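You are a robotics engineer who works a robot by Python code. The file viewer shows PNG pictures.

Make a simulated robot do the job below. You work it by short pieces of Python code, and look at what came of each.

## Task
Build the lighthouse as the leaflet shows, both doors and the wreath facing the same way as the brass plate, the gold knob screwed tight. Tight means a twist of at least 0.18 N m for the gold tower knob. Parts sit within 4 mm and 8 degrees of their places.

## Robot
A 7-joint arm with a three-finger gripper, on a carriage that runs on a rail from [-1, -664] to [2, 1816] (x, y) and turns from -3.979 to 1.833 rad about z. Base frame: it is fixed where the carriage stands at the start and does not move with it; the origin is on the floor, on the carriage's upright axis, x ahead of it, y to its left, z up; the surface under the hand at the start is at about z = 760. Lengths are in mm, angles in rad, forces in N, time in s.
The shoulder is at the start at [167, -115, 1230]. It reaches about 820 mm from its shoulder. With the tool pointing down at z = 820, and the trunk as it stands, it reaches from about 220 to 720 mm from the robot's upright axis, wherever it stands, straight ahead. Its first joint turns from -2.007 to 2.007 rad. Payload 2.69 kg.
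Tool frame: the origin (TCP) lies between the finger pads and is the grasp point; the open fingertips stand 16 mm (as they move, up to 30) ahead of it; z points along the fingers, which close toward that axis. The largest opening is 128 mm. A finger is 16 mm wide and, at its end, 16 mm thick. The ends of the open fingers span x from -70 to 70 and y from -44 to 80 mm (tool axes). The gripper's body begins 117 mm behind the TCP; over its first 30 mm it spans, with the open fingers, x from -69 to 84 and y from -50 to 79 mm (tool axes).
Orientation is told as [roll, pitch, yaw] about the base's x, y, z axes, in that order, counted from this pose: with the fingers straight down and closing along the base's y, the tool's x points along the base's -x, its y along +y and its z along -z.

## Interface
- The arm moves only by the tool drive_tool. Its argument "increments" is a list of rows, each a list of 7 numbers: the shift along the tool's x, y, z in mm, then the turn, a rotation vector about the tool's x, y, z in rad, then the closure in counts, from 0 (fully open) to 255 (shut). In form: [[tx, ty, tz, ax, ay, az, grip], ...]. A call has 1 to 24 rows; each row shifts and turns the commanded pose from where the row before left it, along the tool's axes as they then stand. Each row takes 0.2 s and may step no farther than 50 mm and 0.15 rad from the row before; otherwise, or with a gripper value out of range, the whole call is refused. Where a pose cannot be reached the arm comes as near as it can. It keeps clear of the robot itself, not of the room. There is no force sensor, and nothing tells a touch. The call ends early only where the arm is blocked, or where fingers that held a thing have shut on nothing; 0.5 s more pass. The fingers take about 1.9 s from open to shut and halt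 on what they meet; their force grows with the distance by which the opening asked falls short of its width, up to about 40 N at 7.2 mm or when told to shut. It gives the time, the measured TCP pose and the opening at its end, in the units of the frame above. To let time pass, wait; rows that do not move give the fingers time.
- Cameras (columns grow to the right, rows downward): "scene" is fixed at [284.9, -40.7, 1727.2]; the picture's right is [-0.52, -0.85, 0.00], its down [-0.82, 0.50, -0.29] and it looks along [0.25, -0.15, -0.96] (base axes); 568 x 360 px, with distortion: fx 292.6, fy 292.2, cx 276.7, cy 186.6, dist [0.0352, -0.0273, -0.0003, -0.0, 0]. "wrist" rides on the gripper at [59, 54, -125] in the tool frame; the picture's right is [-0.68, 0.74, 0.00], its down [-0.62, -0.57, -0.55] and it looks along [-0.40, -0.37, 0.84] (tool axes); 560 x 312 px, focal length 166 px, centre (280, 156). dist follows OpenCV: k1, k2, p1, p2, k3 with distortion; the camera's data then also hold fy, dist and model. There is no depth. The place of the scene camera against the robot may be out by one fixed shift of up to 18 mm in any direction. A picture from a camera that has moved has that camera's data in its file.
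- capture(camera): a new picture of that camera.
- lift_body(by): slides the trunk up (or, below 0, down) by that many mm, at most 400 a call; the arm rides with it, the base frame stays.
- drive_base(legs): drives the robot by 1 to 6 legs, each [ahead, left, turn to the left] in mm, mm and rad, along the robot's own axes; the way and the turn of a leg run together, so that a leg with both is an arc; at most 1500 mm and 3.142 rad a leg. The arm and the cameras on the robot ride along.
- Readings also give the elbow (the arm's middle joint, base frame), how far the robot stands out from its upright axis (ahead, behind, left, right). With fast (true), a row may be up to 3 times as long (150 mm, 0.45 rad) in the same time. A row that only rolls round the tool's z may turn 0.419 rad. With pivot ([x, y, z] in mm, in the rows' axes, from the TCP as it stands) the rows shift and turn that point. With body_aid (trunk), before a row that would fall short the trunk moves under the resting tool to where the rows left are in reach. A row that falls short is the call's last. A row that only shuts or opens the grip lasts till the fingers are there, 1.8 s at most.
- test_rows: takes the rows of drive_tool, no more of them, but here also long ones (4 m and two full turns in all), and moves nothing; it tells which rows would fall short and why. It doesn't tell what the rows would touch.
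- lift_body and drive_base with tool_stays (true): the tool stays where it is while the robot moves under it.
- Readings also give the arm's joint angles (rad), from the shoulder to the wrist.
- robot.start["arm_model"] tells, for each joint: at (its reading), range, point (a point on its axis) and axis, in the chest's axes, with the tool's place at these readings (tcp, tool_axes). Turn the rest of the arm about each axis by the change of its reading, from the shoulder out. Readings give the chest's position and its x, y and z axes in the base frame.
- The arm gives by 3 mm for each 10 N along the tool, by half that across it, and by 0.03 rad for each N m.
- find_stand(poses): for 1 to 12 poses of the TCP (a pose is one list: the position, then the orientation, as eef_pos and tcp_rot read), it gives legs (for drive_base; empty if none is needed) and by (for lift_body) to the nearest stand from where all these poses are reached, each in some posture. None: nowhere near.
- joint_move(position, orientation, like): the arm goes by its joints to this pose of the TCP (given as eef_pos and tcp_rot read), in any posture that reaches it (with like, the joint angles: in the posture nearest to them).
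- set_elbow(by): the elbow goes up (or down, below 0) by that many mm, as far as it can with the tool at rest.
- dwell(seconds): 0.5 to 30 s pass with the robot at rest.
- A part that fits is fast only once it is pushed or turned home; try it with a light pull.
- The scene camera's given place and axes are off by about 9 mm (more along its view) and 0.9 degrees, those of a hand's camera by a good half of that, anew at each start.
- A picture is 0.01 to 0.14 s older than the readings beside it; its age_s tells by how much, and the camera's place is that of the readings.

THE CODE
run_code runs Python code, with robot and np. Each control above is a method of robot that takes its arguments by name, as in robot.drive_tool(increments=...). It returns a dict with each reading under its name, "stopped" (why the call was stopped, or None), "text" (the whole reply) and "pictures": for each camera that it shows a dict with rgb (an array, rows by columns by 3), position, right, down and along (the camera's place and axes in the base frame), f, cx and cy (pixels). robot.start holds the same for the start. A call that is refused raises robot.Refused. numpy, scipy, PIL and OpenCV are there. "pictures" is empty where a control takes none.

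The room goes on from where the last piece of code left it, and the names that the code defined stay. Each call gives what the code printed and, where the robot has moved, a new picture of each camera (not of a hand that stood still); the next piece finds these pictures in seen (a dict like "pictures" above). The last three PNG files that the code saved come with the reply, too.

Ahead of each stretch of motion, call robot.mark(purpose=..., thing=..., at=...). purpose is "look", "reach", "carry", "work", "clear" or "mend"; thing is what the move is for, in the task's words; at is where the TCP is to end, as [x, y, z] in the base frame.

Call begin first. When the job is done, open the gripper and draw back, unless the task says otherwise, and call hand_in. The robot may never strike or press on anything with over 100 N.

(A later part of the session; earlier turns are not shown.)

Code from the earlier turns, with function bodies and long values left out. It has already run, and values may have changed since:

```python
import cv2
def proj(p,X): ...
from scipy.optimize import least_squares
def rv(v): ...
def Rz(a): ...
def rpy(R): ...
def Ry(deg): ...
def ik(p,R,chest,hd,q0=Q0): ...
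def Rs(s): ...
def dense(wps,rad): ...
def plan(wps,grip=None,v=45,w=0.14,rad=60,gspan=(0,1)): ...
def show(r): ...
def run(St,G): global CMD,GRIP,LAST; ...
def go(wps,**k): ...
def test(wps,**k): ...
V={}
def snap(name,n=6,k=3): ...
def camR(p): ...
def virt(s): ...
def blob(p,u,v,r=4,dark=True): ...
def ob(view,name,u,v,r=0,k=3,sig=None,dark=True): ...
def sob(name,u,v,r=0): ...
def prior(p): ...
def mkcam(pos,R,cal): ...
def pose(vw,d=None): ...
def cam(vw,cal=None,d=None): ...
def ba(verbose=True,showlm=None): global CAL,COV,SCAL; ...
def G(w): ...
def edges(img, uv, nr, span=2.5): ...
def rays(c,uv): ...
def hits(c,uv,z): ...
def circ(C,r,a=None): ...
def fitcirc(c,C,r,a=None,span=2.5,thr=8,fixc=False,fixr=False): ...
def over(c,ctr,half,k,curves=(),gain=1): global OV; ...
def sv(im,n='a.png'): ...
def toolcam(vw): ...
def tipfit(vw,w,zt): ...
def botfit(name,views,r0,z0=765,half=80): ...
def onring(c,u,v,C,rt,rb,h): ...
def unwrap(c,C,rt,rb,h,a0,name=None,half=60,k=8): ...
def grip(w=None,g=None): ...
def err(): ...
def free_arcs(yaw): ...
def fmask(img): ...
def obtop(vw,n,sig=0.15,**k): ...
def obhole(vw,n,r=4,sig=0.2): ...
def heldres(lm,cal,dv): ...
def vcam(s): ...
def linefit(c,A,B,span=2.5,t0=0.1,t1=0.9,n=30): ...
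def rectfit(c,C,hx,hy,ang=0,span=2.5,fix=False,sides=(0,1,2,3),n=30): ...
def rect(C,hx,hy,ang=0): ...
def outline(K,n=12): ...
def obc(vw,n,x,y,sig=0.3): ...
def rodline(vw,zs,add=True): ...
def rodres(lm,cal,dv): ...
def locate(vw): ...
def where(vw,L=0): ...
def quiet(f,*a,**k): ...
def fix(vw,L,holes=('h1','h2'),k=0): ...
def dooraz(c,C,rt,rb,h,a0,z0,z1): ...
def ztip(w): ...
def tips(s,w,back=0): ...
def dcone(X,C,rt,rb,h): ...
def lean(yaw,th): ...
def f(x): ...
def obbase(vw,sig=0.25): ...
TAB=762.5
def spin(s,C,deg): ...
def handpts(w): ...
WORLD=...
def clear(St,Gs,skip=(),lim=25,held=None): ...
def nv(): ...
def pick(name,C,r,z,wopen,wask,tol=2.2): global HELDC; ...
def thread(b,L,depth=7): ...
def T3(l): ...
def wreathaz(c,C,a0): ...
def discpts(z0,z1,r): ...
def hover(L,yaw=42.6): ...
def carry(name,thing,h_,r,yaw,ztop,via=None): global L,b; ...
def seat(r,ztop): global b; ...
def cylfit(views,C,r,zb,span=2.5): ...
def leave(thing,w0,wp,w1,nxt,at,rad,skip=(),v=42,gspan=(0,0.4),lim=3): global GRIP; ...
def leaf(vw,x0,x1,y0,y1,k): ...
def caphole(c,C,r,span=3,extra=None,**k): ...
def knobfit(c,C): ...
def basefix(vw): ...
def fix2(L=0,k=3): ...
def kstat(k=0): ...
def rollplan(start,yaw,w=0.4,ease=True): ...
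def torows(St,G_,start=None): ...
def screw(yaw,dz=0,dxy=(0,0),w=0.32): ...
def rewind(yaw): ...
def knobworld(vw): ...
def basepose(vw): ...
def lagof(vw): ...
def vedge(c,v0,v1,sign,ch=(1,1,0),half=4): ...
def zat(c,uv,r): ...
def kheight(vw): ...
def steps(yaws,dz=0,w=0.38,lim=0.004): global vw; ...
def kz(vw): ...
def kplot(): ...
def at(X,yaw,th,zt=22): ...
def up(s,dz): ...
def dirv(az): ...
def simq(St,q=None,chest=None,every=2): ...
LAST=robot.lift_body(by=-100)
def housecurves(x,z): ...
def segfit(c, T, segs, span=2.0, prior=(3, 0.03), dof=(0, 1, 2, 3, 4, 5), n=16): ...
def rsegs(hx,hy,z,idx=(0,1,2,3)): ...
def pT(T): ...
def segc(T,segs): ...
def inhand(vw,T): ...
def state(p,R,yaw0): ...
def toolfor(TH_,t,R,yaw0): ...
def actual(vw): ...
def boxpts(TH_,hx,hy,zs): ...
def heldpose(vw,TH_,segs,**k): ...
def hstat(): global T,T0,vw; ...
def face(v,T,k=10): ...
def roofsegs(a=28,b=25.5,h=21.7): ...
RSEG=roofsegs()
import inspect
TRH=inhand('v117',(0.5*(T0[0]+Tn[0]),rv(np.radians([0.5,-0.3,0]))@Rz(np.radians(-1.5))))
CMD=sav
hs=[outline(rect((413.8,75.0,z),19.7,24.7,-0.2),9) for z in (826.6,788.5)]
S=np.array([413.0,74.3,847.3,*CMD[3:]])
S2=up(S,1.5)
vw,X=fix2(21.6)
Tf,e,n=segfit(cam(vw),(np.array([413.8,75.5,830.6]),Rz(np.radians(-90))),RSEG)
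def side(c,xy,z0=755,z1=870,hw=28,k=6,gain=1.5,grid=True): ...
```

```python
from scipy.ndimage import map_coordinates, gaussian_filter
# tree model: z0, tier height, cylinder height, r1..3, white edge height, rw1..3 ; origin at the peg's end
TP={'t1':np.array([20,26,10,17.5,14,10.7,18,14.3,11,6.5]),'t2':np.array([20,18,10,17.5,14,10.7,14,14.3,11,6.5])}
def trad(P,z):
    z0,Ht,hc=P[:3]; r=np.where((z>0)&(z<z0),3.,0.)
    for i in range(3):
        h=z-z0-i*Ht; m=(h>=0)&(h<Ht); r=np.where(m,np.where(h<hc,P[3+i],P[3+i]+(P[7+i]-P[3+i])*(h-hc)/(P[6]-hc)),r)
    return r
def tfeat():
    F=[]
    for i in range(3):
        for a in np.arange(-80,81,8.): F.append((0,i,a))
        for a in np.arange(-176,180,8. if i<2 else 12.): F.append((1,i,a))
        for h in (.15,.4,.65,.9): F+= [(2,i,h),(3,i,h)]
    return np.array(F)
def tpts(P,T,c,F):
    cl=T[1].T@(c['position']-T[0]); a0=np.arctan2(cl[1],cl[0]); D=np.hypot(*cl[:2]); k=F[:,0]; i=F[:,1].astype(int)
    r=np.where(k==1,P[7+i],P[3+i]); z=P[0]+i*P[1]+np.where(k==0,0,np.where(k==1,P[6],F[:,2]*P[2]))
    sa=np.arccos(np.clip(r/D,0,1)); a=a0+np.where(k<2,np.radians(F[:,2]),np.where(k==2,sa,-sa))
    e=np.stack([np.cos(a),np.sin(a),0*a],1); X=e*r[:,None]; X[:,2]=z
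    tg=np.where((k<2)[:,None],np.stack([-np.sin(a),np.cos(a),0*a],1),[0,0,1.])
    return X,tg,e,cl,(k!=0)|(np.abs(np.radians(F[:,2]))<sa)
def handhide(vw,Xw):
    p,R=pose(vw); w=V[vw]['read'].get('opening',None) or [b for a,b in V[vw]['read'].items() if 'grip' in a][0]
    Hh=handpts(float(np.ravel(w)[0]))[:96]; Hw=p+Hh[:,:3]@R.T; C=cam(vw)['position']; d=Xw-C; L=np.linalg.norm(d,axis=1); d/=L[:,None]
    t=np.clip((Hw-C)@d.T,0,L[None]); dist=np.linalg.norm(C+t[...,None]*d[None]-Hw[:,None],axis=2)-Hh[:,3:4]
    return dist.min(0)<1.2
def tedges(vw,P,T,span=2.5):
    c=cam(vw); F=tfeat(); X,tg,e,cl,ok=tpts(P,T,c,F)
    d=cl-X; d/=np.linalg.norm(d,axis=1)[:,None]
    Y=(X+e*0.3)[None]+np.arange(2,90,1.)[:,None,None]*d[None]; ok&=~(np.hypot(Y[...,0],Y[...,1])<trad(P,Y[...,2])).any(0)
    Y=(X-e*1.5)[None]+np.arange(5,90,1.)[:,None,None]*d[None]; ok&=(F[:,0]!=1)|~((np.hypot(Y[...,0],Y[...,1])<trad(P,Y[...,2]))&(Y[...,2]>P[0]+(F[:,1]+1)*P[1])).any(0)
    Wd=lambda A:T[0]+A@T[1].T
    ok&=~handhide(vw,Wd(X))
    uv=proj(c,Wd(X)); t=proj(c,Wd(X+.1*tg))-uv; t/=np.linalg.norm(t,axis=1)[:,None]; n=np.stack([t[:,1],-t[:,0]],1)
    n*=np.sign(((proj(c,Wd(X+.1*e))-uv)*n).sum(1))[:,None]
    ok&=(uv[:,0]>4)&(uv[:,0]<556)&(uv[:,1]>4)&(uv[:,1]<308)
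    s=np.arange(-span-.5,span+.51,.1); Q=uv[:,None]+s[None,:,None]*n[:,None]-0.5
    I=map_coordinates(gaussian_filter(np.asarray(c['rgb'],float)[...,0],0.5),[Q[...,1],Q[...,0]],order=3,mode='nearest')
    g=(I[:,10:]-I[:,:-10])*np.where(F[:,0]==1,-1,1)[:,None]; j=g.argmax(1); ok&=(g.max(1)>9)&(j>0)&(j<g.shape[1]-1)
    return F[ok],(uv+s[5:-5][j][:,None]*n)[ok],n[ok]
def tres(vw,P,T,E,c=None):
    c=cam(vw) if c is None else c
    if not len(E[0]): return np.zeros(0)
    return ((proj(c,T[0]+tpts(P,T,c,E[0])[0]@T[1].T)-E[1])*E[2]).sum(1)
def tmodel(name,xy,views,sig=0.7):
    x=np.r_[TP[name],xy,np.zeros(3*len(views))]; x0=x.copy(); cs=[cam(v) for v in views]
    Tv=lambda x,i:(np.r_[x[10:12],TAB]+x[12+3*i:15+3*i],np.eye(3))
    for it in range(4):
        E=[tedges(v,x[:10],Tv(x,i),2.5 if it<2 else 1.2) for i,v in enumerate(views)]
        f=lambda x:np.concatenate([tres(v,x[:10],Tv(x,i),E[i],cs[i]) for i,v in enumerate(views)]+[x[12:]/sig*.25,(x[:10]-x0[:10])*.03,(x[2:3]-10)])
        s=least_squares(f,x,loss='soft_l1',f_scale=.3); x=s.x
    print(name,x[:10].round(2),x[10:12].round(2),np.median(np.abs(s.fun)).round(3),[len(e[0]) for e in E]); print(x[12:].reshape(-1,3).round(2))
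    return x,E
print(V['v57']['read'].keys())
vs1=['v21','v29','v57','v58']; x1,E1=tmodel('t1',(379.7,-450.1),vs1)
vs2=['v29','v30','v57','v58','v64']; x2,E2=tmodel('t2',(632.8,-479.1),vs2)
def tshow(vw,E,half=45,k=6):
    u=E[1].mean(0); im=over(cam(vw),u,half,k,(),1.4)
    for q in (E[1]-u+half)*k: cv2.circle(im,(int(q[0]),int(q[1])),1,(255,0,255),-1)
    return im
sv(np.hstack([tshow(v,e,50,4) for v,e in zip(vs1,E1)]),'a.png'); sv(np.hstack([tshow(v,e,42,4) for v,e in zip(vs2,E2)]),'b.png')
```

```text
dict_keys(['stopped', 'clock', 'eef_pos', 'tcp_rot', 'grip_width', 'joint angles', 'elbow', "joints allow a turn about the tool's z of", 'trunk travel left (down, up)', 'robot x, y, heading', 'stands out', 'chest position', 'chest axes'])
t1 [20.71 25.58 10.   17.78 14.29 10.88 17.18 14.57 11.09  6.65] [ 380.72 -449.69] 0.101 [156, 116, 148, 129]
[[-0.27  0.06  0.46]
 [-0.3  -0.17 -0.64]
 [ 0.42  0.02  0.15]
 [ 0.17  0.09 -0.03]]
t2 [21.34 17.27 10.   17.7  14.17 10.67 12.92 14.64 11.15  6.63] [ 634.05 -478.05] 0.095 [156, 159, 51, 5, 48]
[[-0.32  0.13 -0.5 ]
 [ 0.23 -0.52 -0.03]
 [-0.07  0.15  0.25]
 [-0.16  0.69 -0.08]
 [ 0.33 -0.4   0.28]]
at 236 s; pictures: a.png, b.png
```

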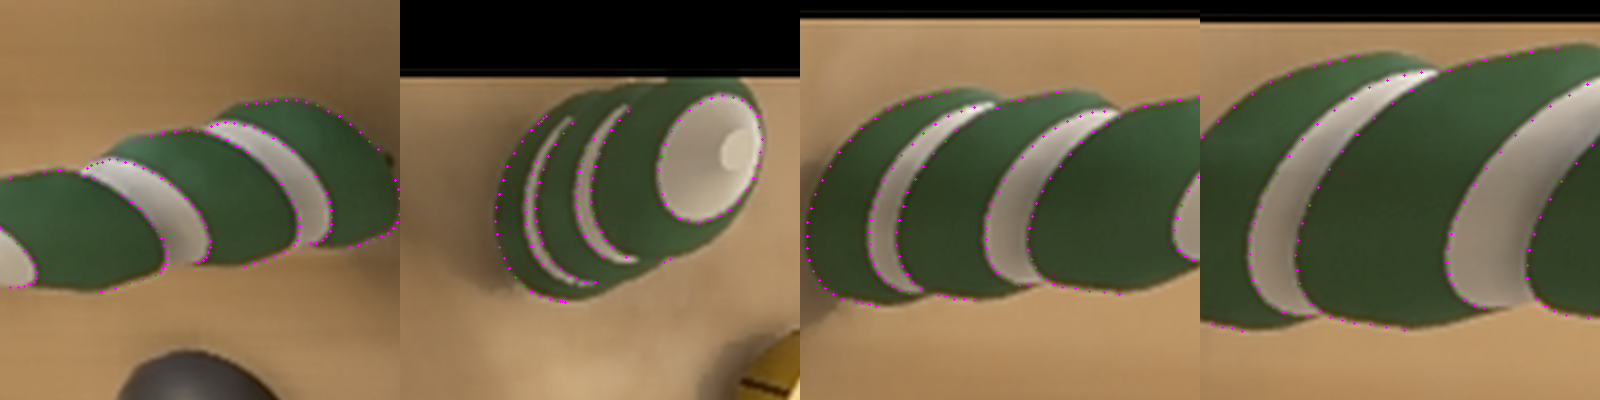

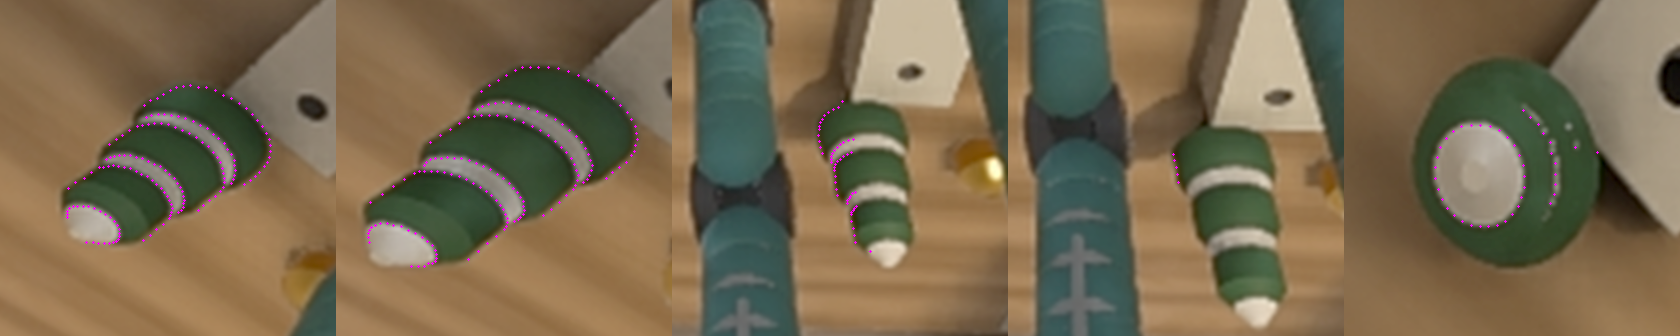

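```python
TP['t1']=x1[:10].copy(); TP['t2']=x2[:10].copy(); TP['t1'][2]=TP['t2'][2]=9
WORLD['t1']=(380.7,-449.7,18,762,818); WORLD['t1b']=(380.7,-449.7,11,818,861)
WORLD['t2']=(634,-478,18,762,794); WORLD['t2b']=(634,-478,14.3,794,836)
WORLD['roof']=(413.6,75.3,38,826,835); WORLD['roof2']=(413.6,75.3,30,835,853)
def handhide(vw,Xw):
    p,R=pose(vw); Hh=handpts(float(V[vw]['read']['grip_width']))[:96].reshape(3,32,4)[:,:20].reshape(-1,4).copy(); Hh[:,3]=np.minimum(Hh[:,3],11)
    Hw=p+Hh[:,:3]@R.T; C=cam(vw)['position']; d=Xw-C; L=np.linalg.norm(d,axis=1); d/=L[:,None]
    t=np.clip((Hw-C)@d.T,0,L[None]); dist=np.linalg.norm(C+t[...,None]*d[None]-Hw[:,None],axis=2)-Hh[:,3:4]
    return dist.min(0)<1.0
print(LAST['elbow'],LAST['stands out'],ztip(28),ztip(48))
H1=np.array([380.7,-449.7,905,0,0,0])
A=[np.r_[411,80,885,CMD[3:]],np.r_[395,100,912,CMD[3:]],np.array([305,75,930,10,0,0]),np.array([300,-70,935,10,0,0]),np.array([375,-300,935,5,0,0]),H1]
pl=plan(A,grip=G(50),gspan=(0.4,1),v=45,rad=50); clear(*pl,lim=35); q=simq(pl[0]); test(A,v=45,rad=50)
B=[np.r_[413,80,885,CMD[3:]],np.r_[425,105,912,CMD[3:]],np.array([555,85,925,0,0,0]),np.array([560,-90,925,0,0,0]),H1]
pl=plan(B,grip=G(50),gspan=(0.4,1),v=45,rad=50); clear(*pl,lim=35); q=simq(pl[0])
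simq([up(H1,-d) for d in (20,40,70)],q,every=1)
```

```text
[308.2, -105.8, 1193.1] [484.0, 219.0, 2255.0, 646.0] 29.541354602854838 29.971422738143602
18 rows, clearance {'rod': (27.1, 0), 's1': (16.7, 0), 's2': (18.0, 0), 's3': (18.4, 0), 's4': (22.1, 0), 's5': (16.9, 0), 's6': (15.5, 0), 's7': (10.7, 0), 's8': (18.2, 0), 'knob': (20.1, 0), 'house': (8.3, 0), 'roof': (-3.3, 0), 'roof2': (1.3, 1), 't1b': (22.5, 17)}
0 [412.  77. 866.  -1.  -4.   1.] [ 0.46 -1.53  0.74  1.21 -0.46  1.49  0.66] 0.0
2 [369.  92. 917.   2.  -3.   0.] [ 0.4  -1.57  0.62  1.22 -0.49  1.61  0.65] 0.0
4 [306.  45. 931.  10.  -0.   0.] [ 0.61 -1.87  0.43  1.49 -0.42  1.45  0.67] 0.0
6 [302. -39. 934.  10.   0.   0.] [ 0.82 -1.97  0.26  1.75 -0.38  1.34  0.6 ] 0.0
8 [ 317. -122.  935.    9.    0.    0.] [ 0.99 -1.94  0.13  1.92 -0.36  1.28  0.43] 0.0
10 [ 343. -203.  935.    7.    0.    0.] [ 1.14 -1.8   0.07  2.   -0.35  1.26  0.18] 0.0
12 [ 368. -284.  934.    5.    0.    0.] [ 1.27 -1.62  0.08  1.99 -0.35  1.26 -0.09] 0.0
14 [ 378. -367.  922.    3.    0.    0.] [ 1.4  -1.46  0.14  1.97 -0.33  1.21 -0.32] 0.0
16 [ 380. -436.  908.    0.    0.    0.] [ 1.49 -1.33  0.22  1.92 -0.32  1.18 -0.49] 0.0
17 [ 381. -450.  905.    0.    0.    0.] [ 1.5  -1.3   0.24  1.9  -0.32  1.17 -0.52] 0.0
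18 rows: every row is in reach
19 rows, clearance {'rod': (27.2, 0), 's1': (16.9, 0), 's2': (18.2, 0), 's3': (18.7, 0), 's4': (22.4, 0), 's5': (17.2, 0), 's6': (15.5, 0), 's7': (10.7, 0), 's8': (18.2, 0), 'knob': (20.1, 0), 'house': (8.4, 0), 'roof': (-3.3, 0), 'roof2': (3.9, 1), 't1b': (16.9, 17)}
0 [413.  78. 867.  -1.  -4.   1.] [ 0.46 -1.53  0.74  1.2  -0.46  1.5   0.66] 0.0
2 [456. 100. 915.  -1.  -3.   0.] [ 0.24 -1.24  0.73  1.02 -0.55  1.73  0.48] 0.0
4 [540.  78. 923.  -0.  -0.   0.] [ 0.14 -0.94  0.79  0.86 -0.57  1.8   0.23] 0.0
6 [558.  -6. 925.   0.   0.   0.] [ 0.37 -1.04  0.71  1.01 -0.52  1.7   0.15] 0.0
8 [553. -94. 924.   0.   0.   0.] [ 0.61 -1.16  0.61  1.2  -0.47  1.58  0.08] 0.0
10 [ 518. -174.  920.    0.    0.    0.] [ 0.85 -1.3   0.48  1.45 -0.41  1.44  0.04] 0.0
12 [ 479. -253.  916.    0.    0.    0.] [ 1.06 -1.38  0.37  1.66 -0.37  1.32 -0.05] 0.0
14 [ 440. -332.  912.    0.    0.    0.] [ 1.24 -1.38  0.28  1.81 -0.34  1.23 -0.2 ] 0.0
16 [ 400. -410.  907.    0.    0.    0.] [ 1.41 -1.33  0.24  1.9  -0.32  1.18 -0.41] 0.0
18 [ 381. -450.  905.    0.    0.    0.] [ 1.49 -1.28  0.23  1.92 -0.32  1.17 -0.52] 0.0
0 [ 381. -450.  885.    0.    0.    0.] [ 1.5  -1.3   0.27  1.95 -0.29  1.08 -0.49] 0.0
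1 [ 381. -450.  865.    0.    0.    0.] [ 1.52 -1.32  0.31  1.98 -0.26  0.99 -0.46] 0.0
2 [ 381. -450.  835.    0.    0.    0.] [ 1.54 -1.34  0.38  2.02 -0.22  0.86 -0.42] 0.0
at 236 s; pictures: scene, wrist
```

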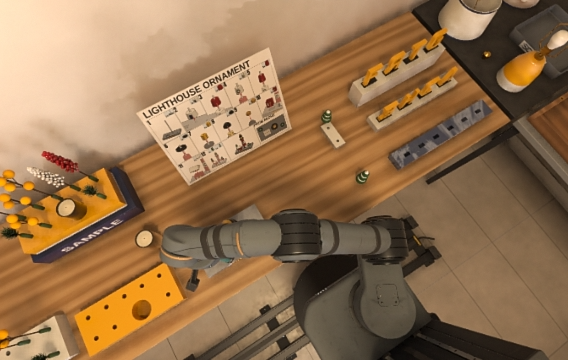

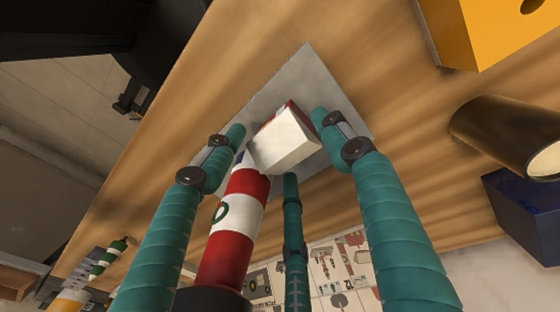

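```python
def rowclear(St,Gs,names=None,held=None,skip=()):
    o=[]
    for s,g in zip(St,Gs):
        Hh=handpts(128*(1-g/255))
        if held is not None: Hh=np.vstack([Hh,held])
        X=s[:3]+Hh[:,:3]@Rs(s).T; b=(999,'')
        for n,(x,y,r,z0,z1) in WORLD.items():
            if n in skip or (names and n not in names): continue
            dr=np.hypot(X[:,0]-x,X[:,1]-y)-r; dz=np.maximum(X[:,2]-z1,z0-X[:,2])
            d=(np.hypot(np.maximum(dr,0),np.maximum(dz,0))+np.minimum(np.maximum(dr,dz),0)-Hh[:,3]).min(); b=min(b,(round(float(d)),n))
        dx=np.abs(X[:,0]-413.6); d=np.linalg.norm(np.maximum(np.stack([dx-25.5,np.abs(X[:,1]-75.3)-28,(X[:,2]-852.6+np.minimum(dx,25.5)*.85)*.76]),0),axis=0)-Hh[:,3]
        o.append((tuple(int(a) for a in s[:4].round()),b,'roof',round(float(d.min()))))
    for a in o: print(a)
WORLD.pop('roof'); WORLD.pop('roof2')
H1=np.array([380.7,-449.7,905,10,0,0])
A1=[np.r_[413,75.5,880,CMD[3:]],np.r_[400,98,912,CMD[3:]]]
A=A1+[np.array([305,80,935,10,0,0]),np.array([300,-70,940,10,0,0]),np.array([372,-330,945,10,0,0]),np.array([380,-445,935,10,0,0]),H1]
pl=plan(A,grip=G(50),gspan=(0.4,1),v=36,rad=50); rowclear(*pl)
```

```text
((413, 75, 864, -1), (11, 's7'), 'roof', 7)
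((409, 83, 890, -1), (20, 's5'), 'roof', 18)
((387, 93, 912, 1), (27, 's5'), 'roof', 30)
((354, 89, 923, 4), (33, 's5'), 'roof', 43)
((323, 76, 931, 8), (43, 's5'), 'roof', 57)
((306, 47, 936, 10), (44, 's5'), 'roof', 70)
((303, 13, 937, 10), (43, 's5'), 'roof', 85)
((302, -22, 938, 10), (54, 's5'), 'roof', 108)
((303, -57, 939, 10), (71, 'knob'), 'roof', 122)
((307, -91, 940, 10), (83, 'knob'), 'roof', 139)
((315, -125, 941, 10), (99, 'knob'), 'roof', 160)
((325, -159, 942, 10), (117, 'knob'), 'roof', 184)
((334, -192, 942, 10), (141, 'knob'), 'roof', 212)
((343, -226, 943, 10), (169, 'knob'), 'roof', 241)
((352, -259, 944, 10), (167, 't1b'), 'roof', 272)
((362, -293, 944, 10), (136, 't1b'), 'roof', 304)
((369, -327, 944, 10), (105, 't1b'), 'roof', 337)
((374, -362, 942, 10), (78, 't1b'), 'roof', 370)
((377, -396, 939, 10), (57, 't1b'), 'roof', 404)
((379, -430, 931, 10), (44, 't1b'), 'roof', 436)
((380, -447, 916, 10), (32, 't1b'), 'roof', 451)
((381, -450, 905, 10), (23, 't1b'), 'roof', 453)
at 236 s; pictures: none, as the robot has not moved
```

```python
robot.mark(purpose='clear',thing='cottage roof',at=[410,81,890])
go([np.r_[413,75.5,875,CMD[3:]],np.r_[410,81,890,CMD[3:]]],v=20)
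robot.mark(purpose='reach',thing='tall tree',at=[380.7,-449.7,835])
A=[np.r_[395,98,912,CMD[3:]],np.array([305,80,935,10,0,0]),np.array([300,-70,940,10,0,0]),np.array([372,-330,945,10,0,0]),np.array([380,-445,938,10,0,0]),H1]
pl=plan(A,grip=G(54),gspan=(0.4,1),v=42,rad=50); clear(*pl,lim=45); run(*pl)
def tfit(vw,name,T,dof=(0,1),prior=(3,0.05),span=3):
    P=TP[name]; x=np.zeros(5); dof=list(dof); c=cam(vw); zc=P[0]+P[1]+4.5
    def TT(x): R=rv(np.r_[x[3:5],0])@T[1]; return (T[0]+T[1][:,2]*zc+x[:3]-R[:,2]*zc,R)
    for it in range(4):
        E=tedges(vw,P,TT(x),span if it<2 else 1.2)
        def f(y): z=np.zeros(5); z[dof]=y; return np.r_[tres(vw,P,TT(z),E,c),z[:3]/prior[0]*.2,z[3:]/prior[1]*.2]
        s=least_squares(f,x[dof],loss='cauchy',f_scale=.3,x_scale=np.array([1,1,1,.02,.02])[dof]); x[dof]=s.x
    Tn=TT(x); print('  ',vw,'peg',Tn[0].round(2),'mid',(Tn[0]+Tn[1][:,2]*zc).round(2),'lean deg',np.degrees(Tn[1][:2,2]).round(2),'res',np.median(np.abs(s.fun)).round(3),len(E[0]))
    return Tn,E
vw=nv(); snap(vw); where(vw,21.6)
TT1=(np.array([380.7,-449.7,TAB]),np.eye(3))
Tn,E=tfit(vw,'t1',TT1); tfit(vw,'t1',Tn,range(5)); sv(tshow(vw,E,40,10))
```

```text
t 237.0 pos [411.4, 83.3, 891.3] rot [-0.067, 0.005, -0.015] grip 72.3 q [0.407, -1.491, 0.7, 1.189, -0.489, 1.567, 0.644] stopped None
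   cmd [410.     81.    890.     -0.781  -3.866   0.527] err [1.4 2.3 1.3] [ 0.001 -0.003 -0.001] chest [-0.4, -229.1, 1011.1] [-0.1, -227.5, -0.004]
18 rows, clearance {'rod': (38.4, 0), 's2': (26.2, 0), 's3': (26.7, 0), 's4': (26.7, 0), 's5': (19.8, 0), 's6': (31.7, 0), 's7': (29.4, 0), 's8': (30.0, 0), 'knob': (26.7, 0), 'house': (39.7, 0), 't1b': (24.8, 17)}
t 241.0 pos [378.5, -449.7, 904.9] rot [-0.001, -0.004, 0.173] grip 54.4 q [1.426, -1.208, 0.188, 1.967, -0.311, 1.152, -0.707] stopped None
   cmd [ 380.7 -449.7  905.    10.     0.     0. ] err [-2.2  0.  -0.1] [-0.    -0.004 -0.002] chest [-0.6, -228.0, 1008.6] [-0.1, -227.4, -0.004]
v124 tcp [ 378.194 -449.011  904.946] point [ 378.272 -449.     883.347] rot err [ 0.    -0.004 -0.002]
   v124 peg [ 381.28 -450.46  762.5 ] mid [ 381.28 -450.46  813.29] lean deg [0. 0.] res 0.196 139
   v124 peg [ 381.66 -450.68  761.55] mid [ 381.58 -450.63  812.34] lean deg [-0.09  0.05] res 0.173 139
at 241 s; pictures: scene, wrist, w.png, a.png
```

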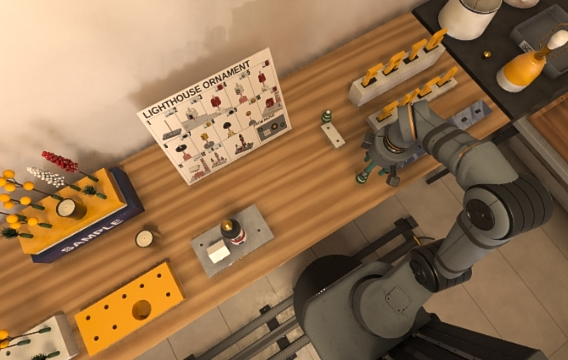

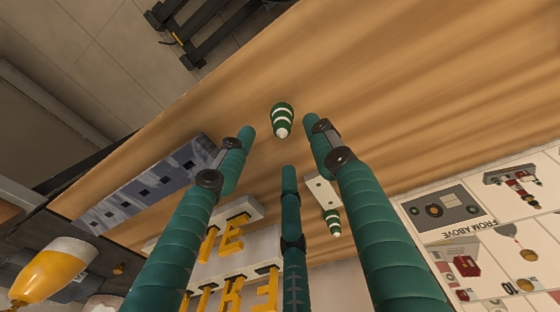

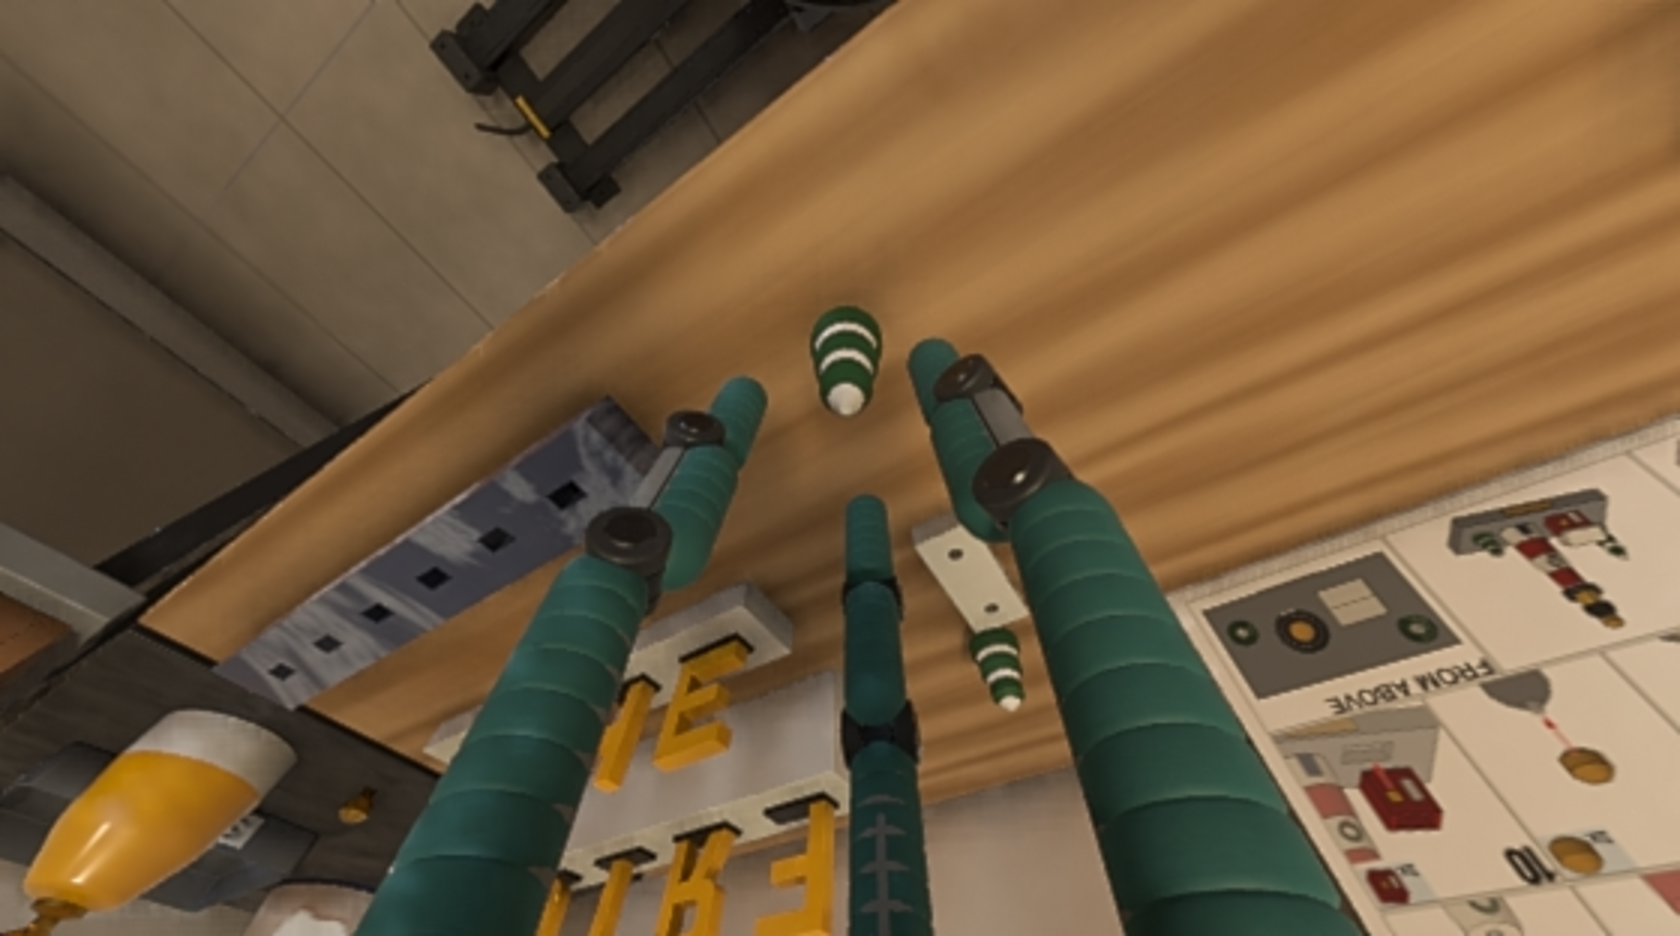

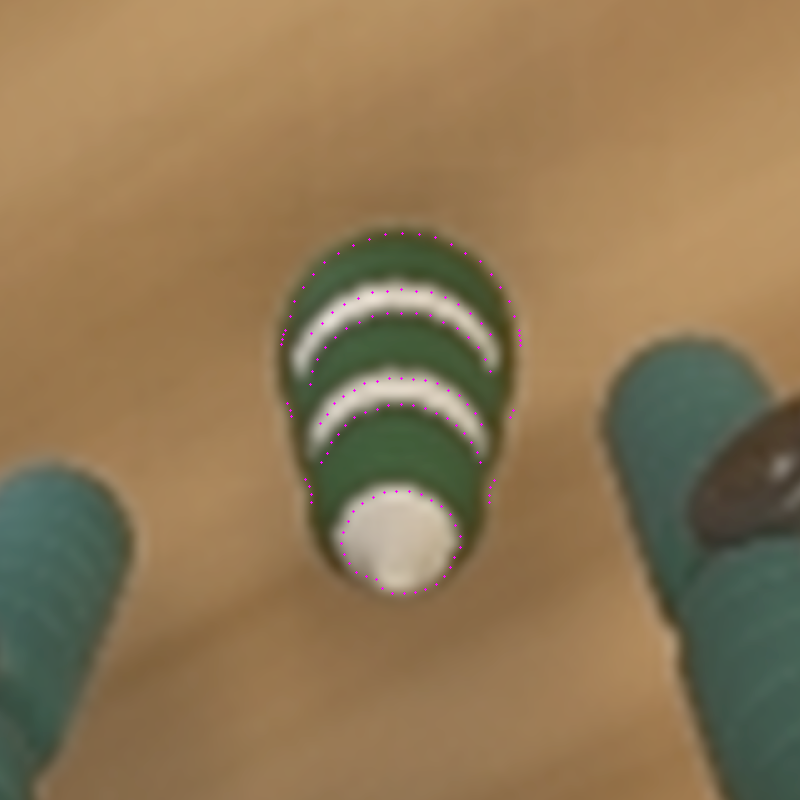

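```python
src=inspect.getsource(tedges).replace("Q=uv[:,None]+s[None,:,None]*n[:,None]-0.5","Q=uv[:,None]+s[None,:,None]*n[:,None]"); exec(src)
vs1=['v21','v29','v57','v58','v124']; x1,E1=tmodel('t1',(380.2,-450),vs1)
vs2=['v29','v30','v57','v58','v64','v124']; x2,E2=tmodel('t2',(633.5,-478.5),vs2)
TP['t1']=x1[:10].copy(); TP['t2']=x2[:10].copy(); TP['t1'][2]=TP['t2'][2]=9
Tn,E=tfit('v124','t1',TT1); tfit('v124','t1',Tn,range(5)); sv(tshow('v124',E,40,10))
# where the finger tips' centre lies in the calibrated tool frame
tc=toolcam('v124'); w_=54.4; a=np.radians([90,-30,210]); r=w_/2+8
tp=np.stack([r*np.cos(a),r*np.sin(a),np.full(3,ztip(w_)-8)],1)
def ball(c,X,r=8):
    d=X-c['position']; d/=np.linalg.norm(d); u=np.cross(d,[0,0,1.]); u/=np.linalg.norm(u); v=np.cross(d,u); t=np.arange(0,6.28,.2)
    return X+r*(np.cos(t)[:,None]*u+np.sin(t)[:,None]*v)
sv(over(tc,np.array([0,0,22.]),50,10,[ball(tc,x) for x in tp],1.3),'b.png')
```

```text
t1 [20.71 25.58 10.   17.73 14.23 10.83 17.17 14.55 11.04  6.6 ] [ 380.6 -450.3] 0.1 [156, 115, 148, 129, 139]
[[-0.51  0.26  0.22]
 [ 0.12 -0.03 -0.21]
 [ 0.3   0.01  0.36]
 [ 0.11  0.15  0.13]
 [-0.07 -0.42 -0.57]]
t2 [21.17 17.27 10.   17.67 14.09 10.62 12.8  14.59 11.05  6.59] [ 633.94 -478.75] 0.099 [158, 160, 157, 157, 49, 161]
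[[-0.35  0.1  -0.36]
 [ 0.11 -0.44  0.16]
 [-0.31  0.01  0.02]
 [ 0.25  0.81 -0.22]
 [ 0.42 -0.06  0.81]
 [-0.11 -0.26 -0.23]]
   v124 peg [ 380.37 -450.62  762.5 ] mid [ 380.37 -450.62  813.29] lean deg [0. 0.] res 0.192 138
   v124 peg [ 380.47 -450.85  762.13] mid [ 380.46 -450.72  812.92] lean deg [-0.01  0.15] res 0.132 139
at 241 s; pictures: a.png, b.png
```

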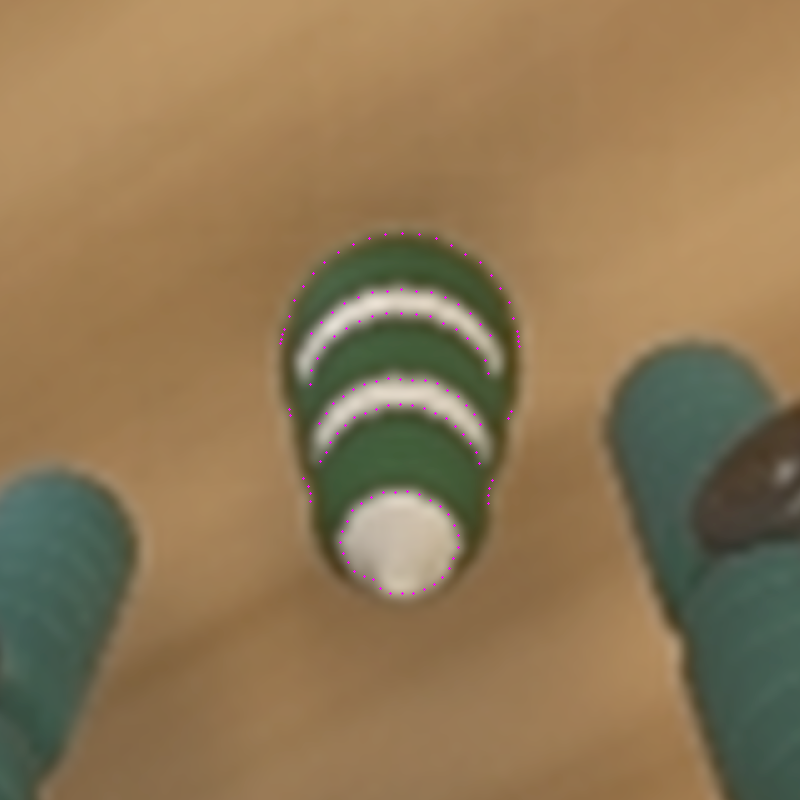

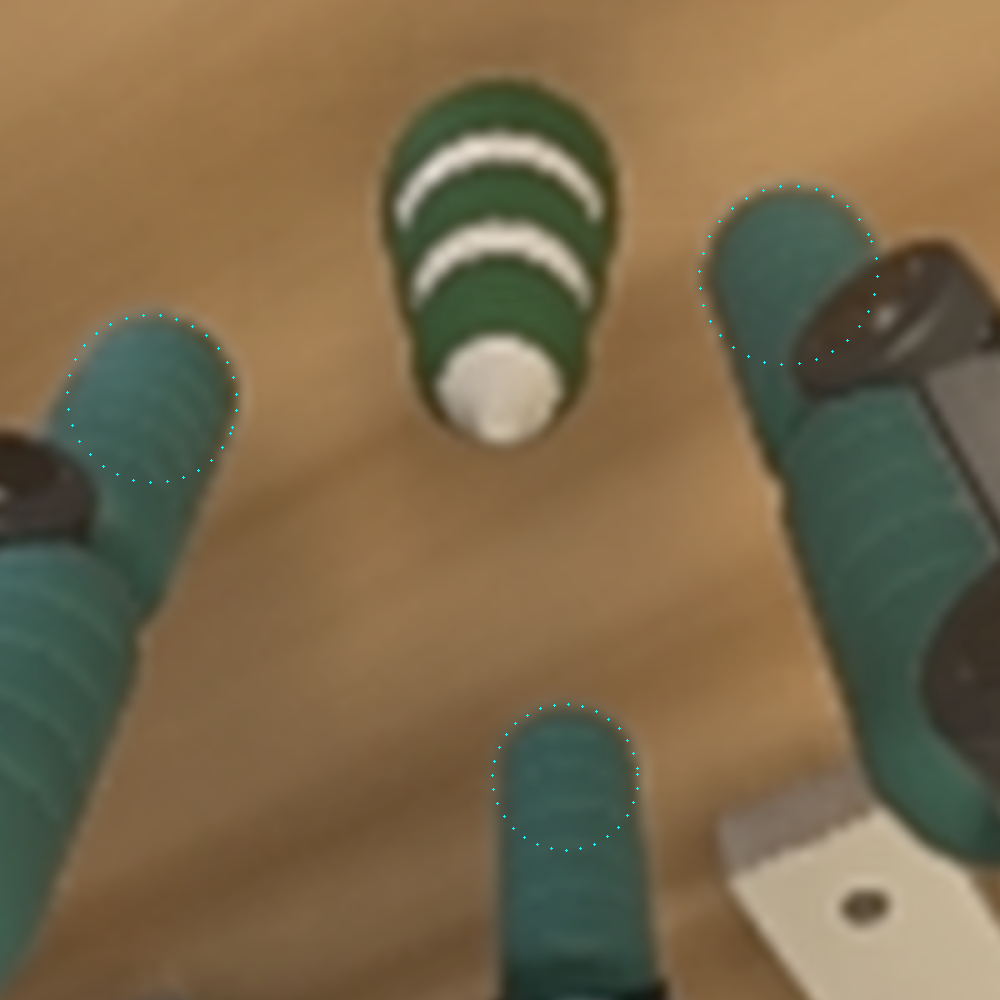

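```python
S=np.array([380.4+1.2,-450.65-0.6,833.0,10,0,0])
go([S],grip=G(46),v=20,gspan=(0.5,1))
vw=nv(); snap(vw); where(vw,21.6)
Tn,E=tfit(vw,'t1',TT1); tfit(vw,'t1',Tn,(0,1,2)); tfit(vw,'t1',Tn,range(5)); sv(tshow(vw,E,45,10))
```

```text
t 242.4 pos [379.1, -450.1, 834.4] rot [0.0, 0.003, 0.17] grip 45.6 q [1.522, -1.321, 0.377, 2.032, -0.227, 0.857, -0.595] stopped None
   cmd [ 381.6  -451.25  833.     10.      0.      0.  ] err [-2.5   1.15  1.4 ] [-0.001  0.003 -0.005] chest [0.4, -229.2, 1009.9] [-0.1, -227.5, -0.004]
v125 tcp [ 379.938 -449.934  833.602] point [ 379.866 -449.978  812.003] rot err [-0.002  0.003 -0.004]
   v125 peg [ 380.61 -450.07  762.5 ] mid [ 380.61 -450.07  813.29] lean deg [0. 0.] res 0.103 145
   v125 peg [ 380.63 -450.08  762.43] mid [ 380.63 -450.08  813.23] lean deg [0. 0.] res 0.105 145
   v125 peg [ 380.57 -450.1   763.12] mid [ 380.39 -449.94  813.91] lean deg [-0.2   0.18] res 0.1 145
at 242 s; pictures: scene, wrist, w.png, a.png
```

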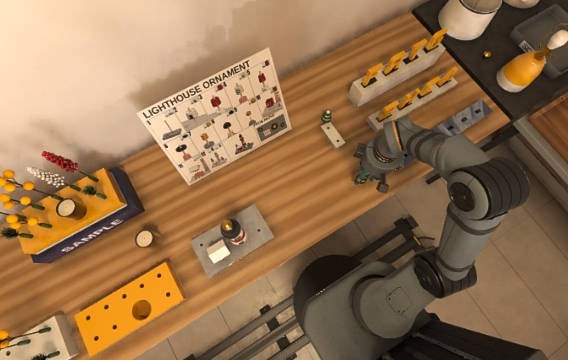

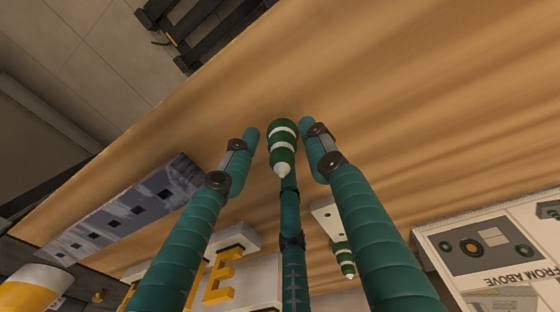

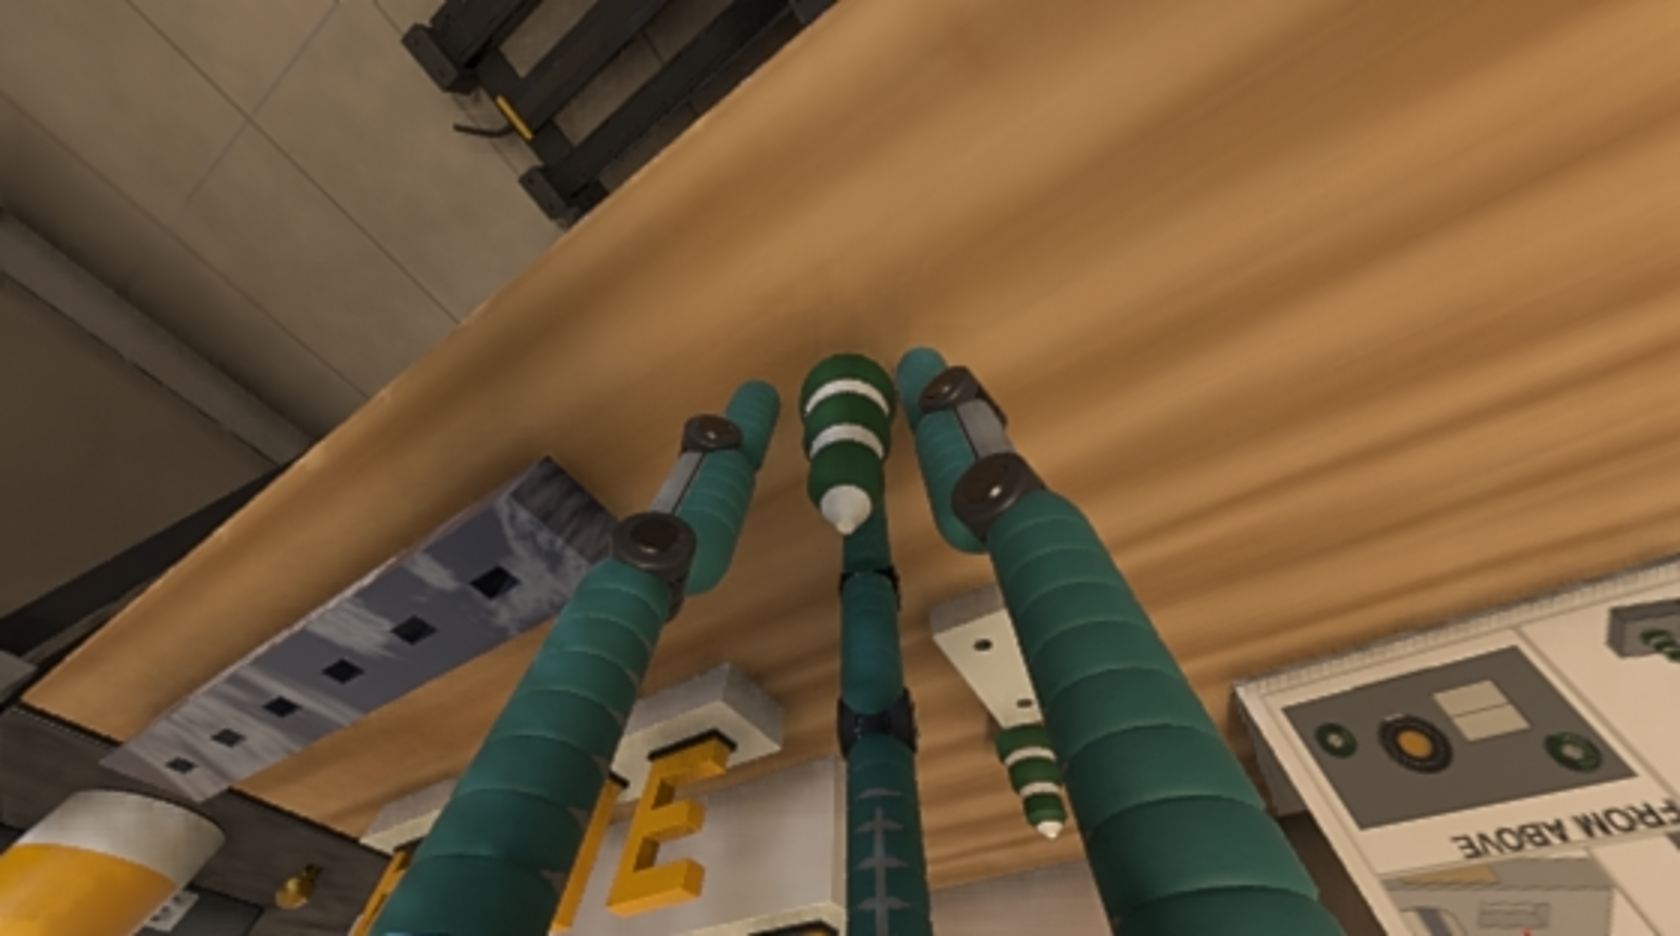

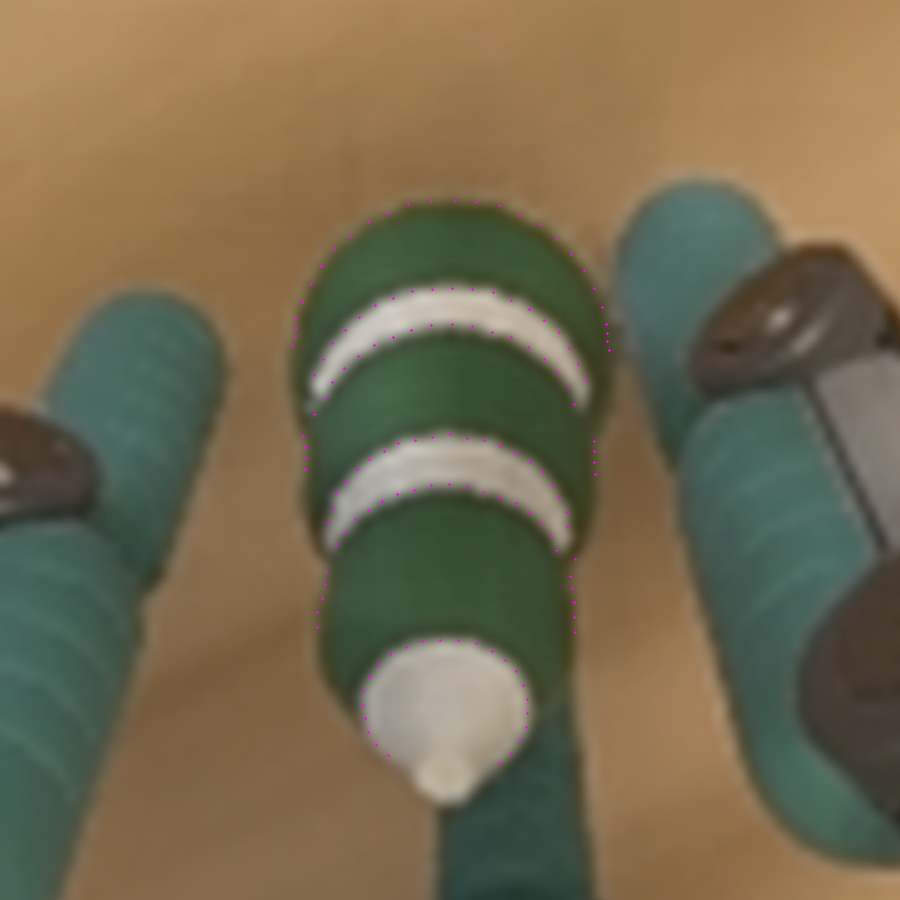

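```python
S=CMD+np.array([0.6,-0.1,0,0,0,0])
run(np.array([S,S,S]),[G(40),G(33),G(24)])
vw=nv(); snap(vw); where(vw,21.6)
T1s=(np.array([380.61,-450.07,TAB]),np.eye(3))
tfit(vw,'t1',T1s); tfit(vw,'t1',T1s,range(5)); Tn,E=tfit(vw,'t1',T1s,(0,1,3,4)); sv(tshow(vw,E,45,10))
```

```text
t 244.0 pos [380.5, -449.8, 833.2] rot [-0.008, -0.002, 0.172] grip 28.3 q [1.525, -1.326, 0.374, 2.039, -0.229, 0.843, -0.586] stopped None
   cmd [ 382.2  -451.35  833.     10.      0.      0.  ] err [-1.7   1.55  0.2 ] [-0.008 -0.003 -0.003] chest [0.3, -229.2, 1009.8] [-0.1, -227.5, -0.004]
v126 tcp [ 380.7   -450.377  833.064] point [ 380.785 -450.53   811.465] rot err [-0.007 -0.004 -0.003]
   v126 peg [ 380.95 -450.01  762.5 ] mid [ 380.95 -450.01  813.29] lean deg [0. 0.] res 0.104 102
   v126 peg [ 380.54 -450.26  762.66] mid [ 380.8  -450.06  813.46] lean deg [0.29 0.22] res 0.1 103
   v126 peg [ 380.57 -450.26  762.5 ] mid [ 380.87 -450.1   813.29] lean deg [0.34 0.18] res 0.097 103
at 244 s; pictures: scene, wrist, w.png, a.png
```

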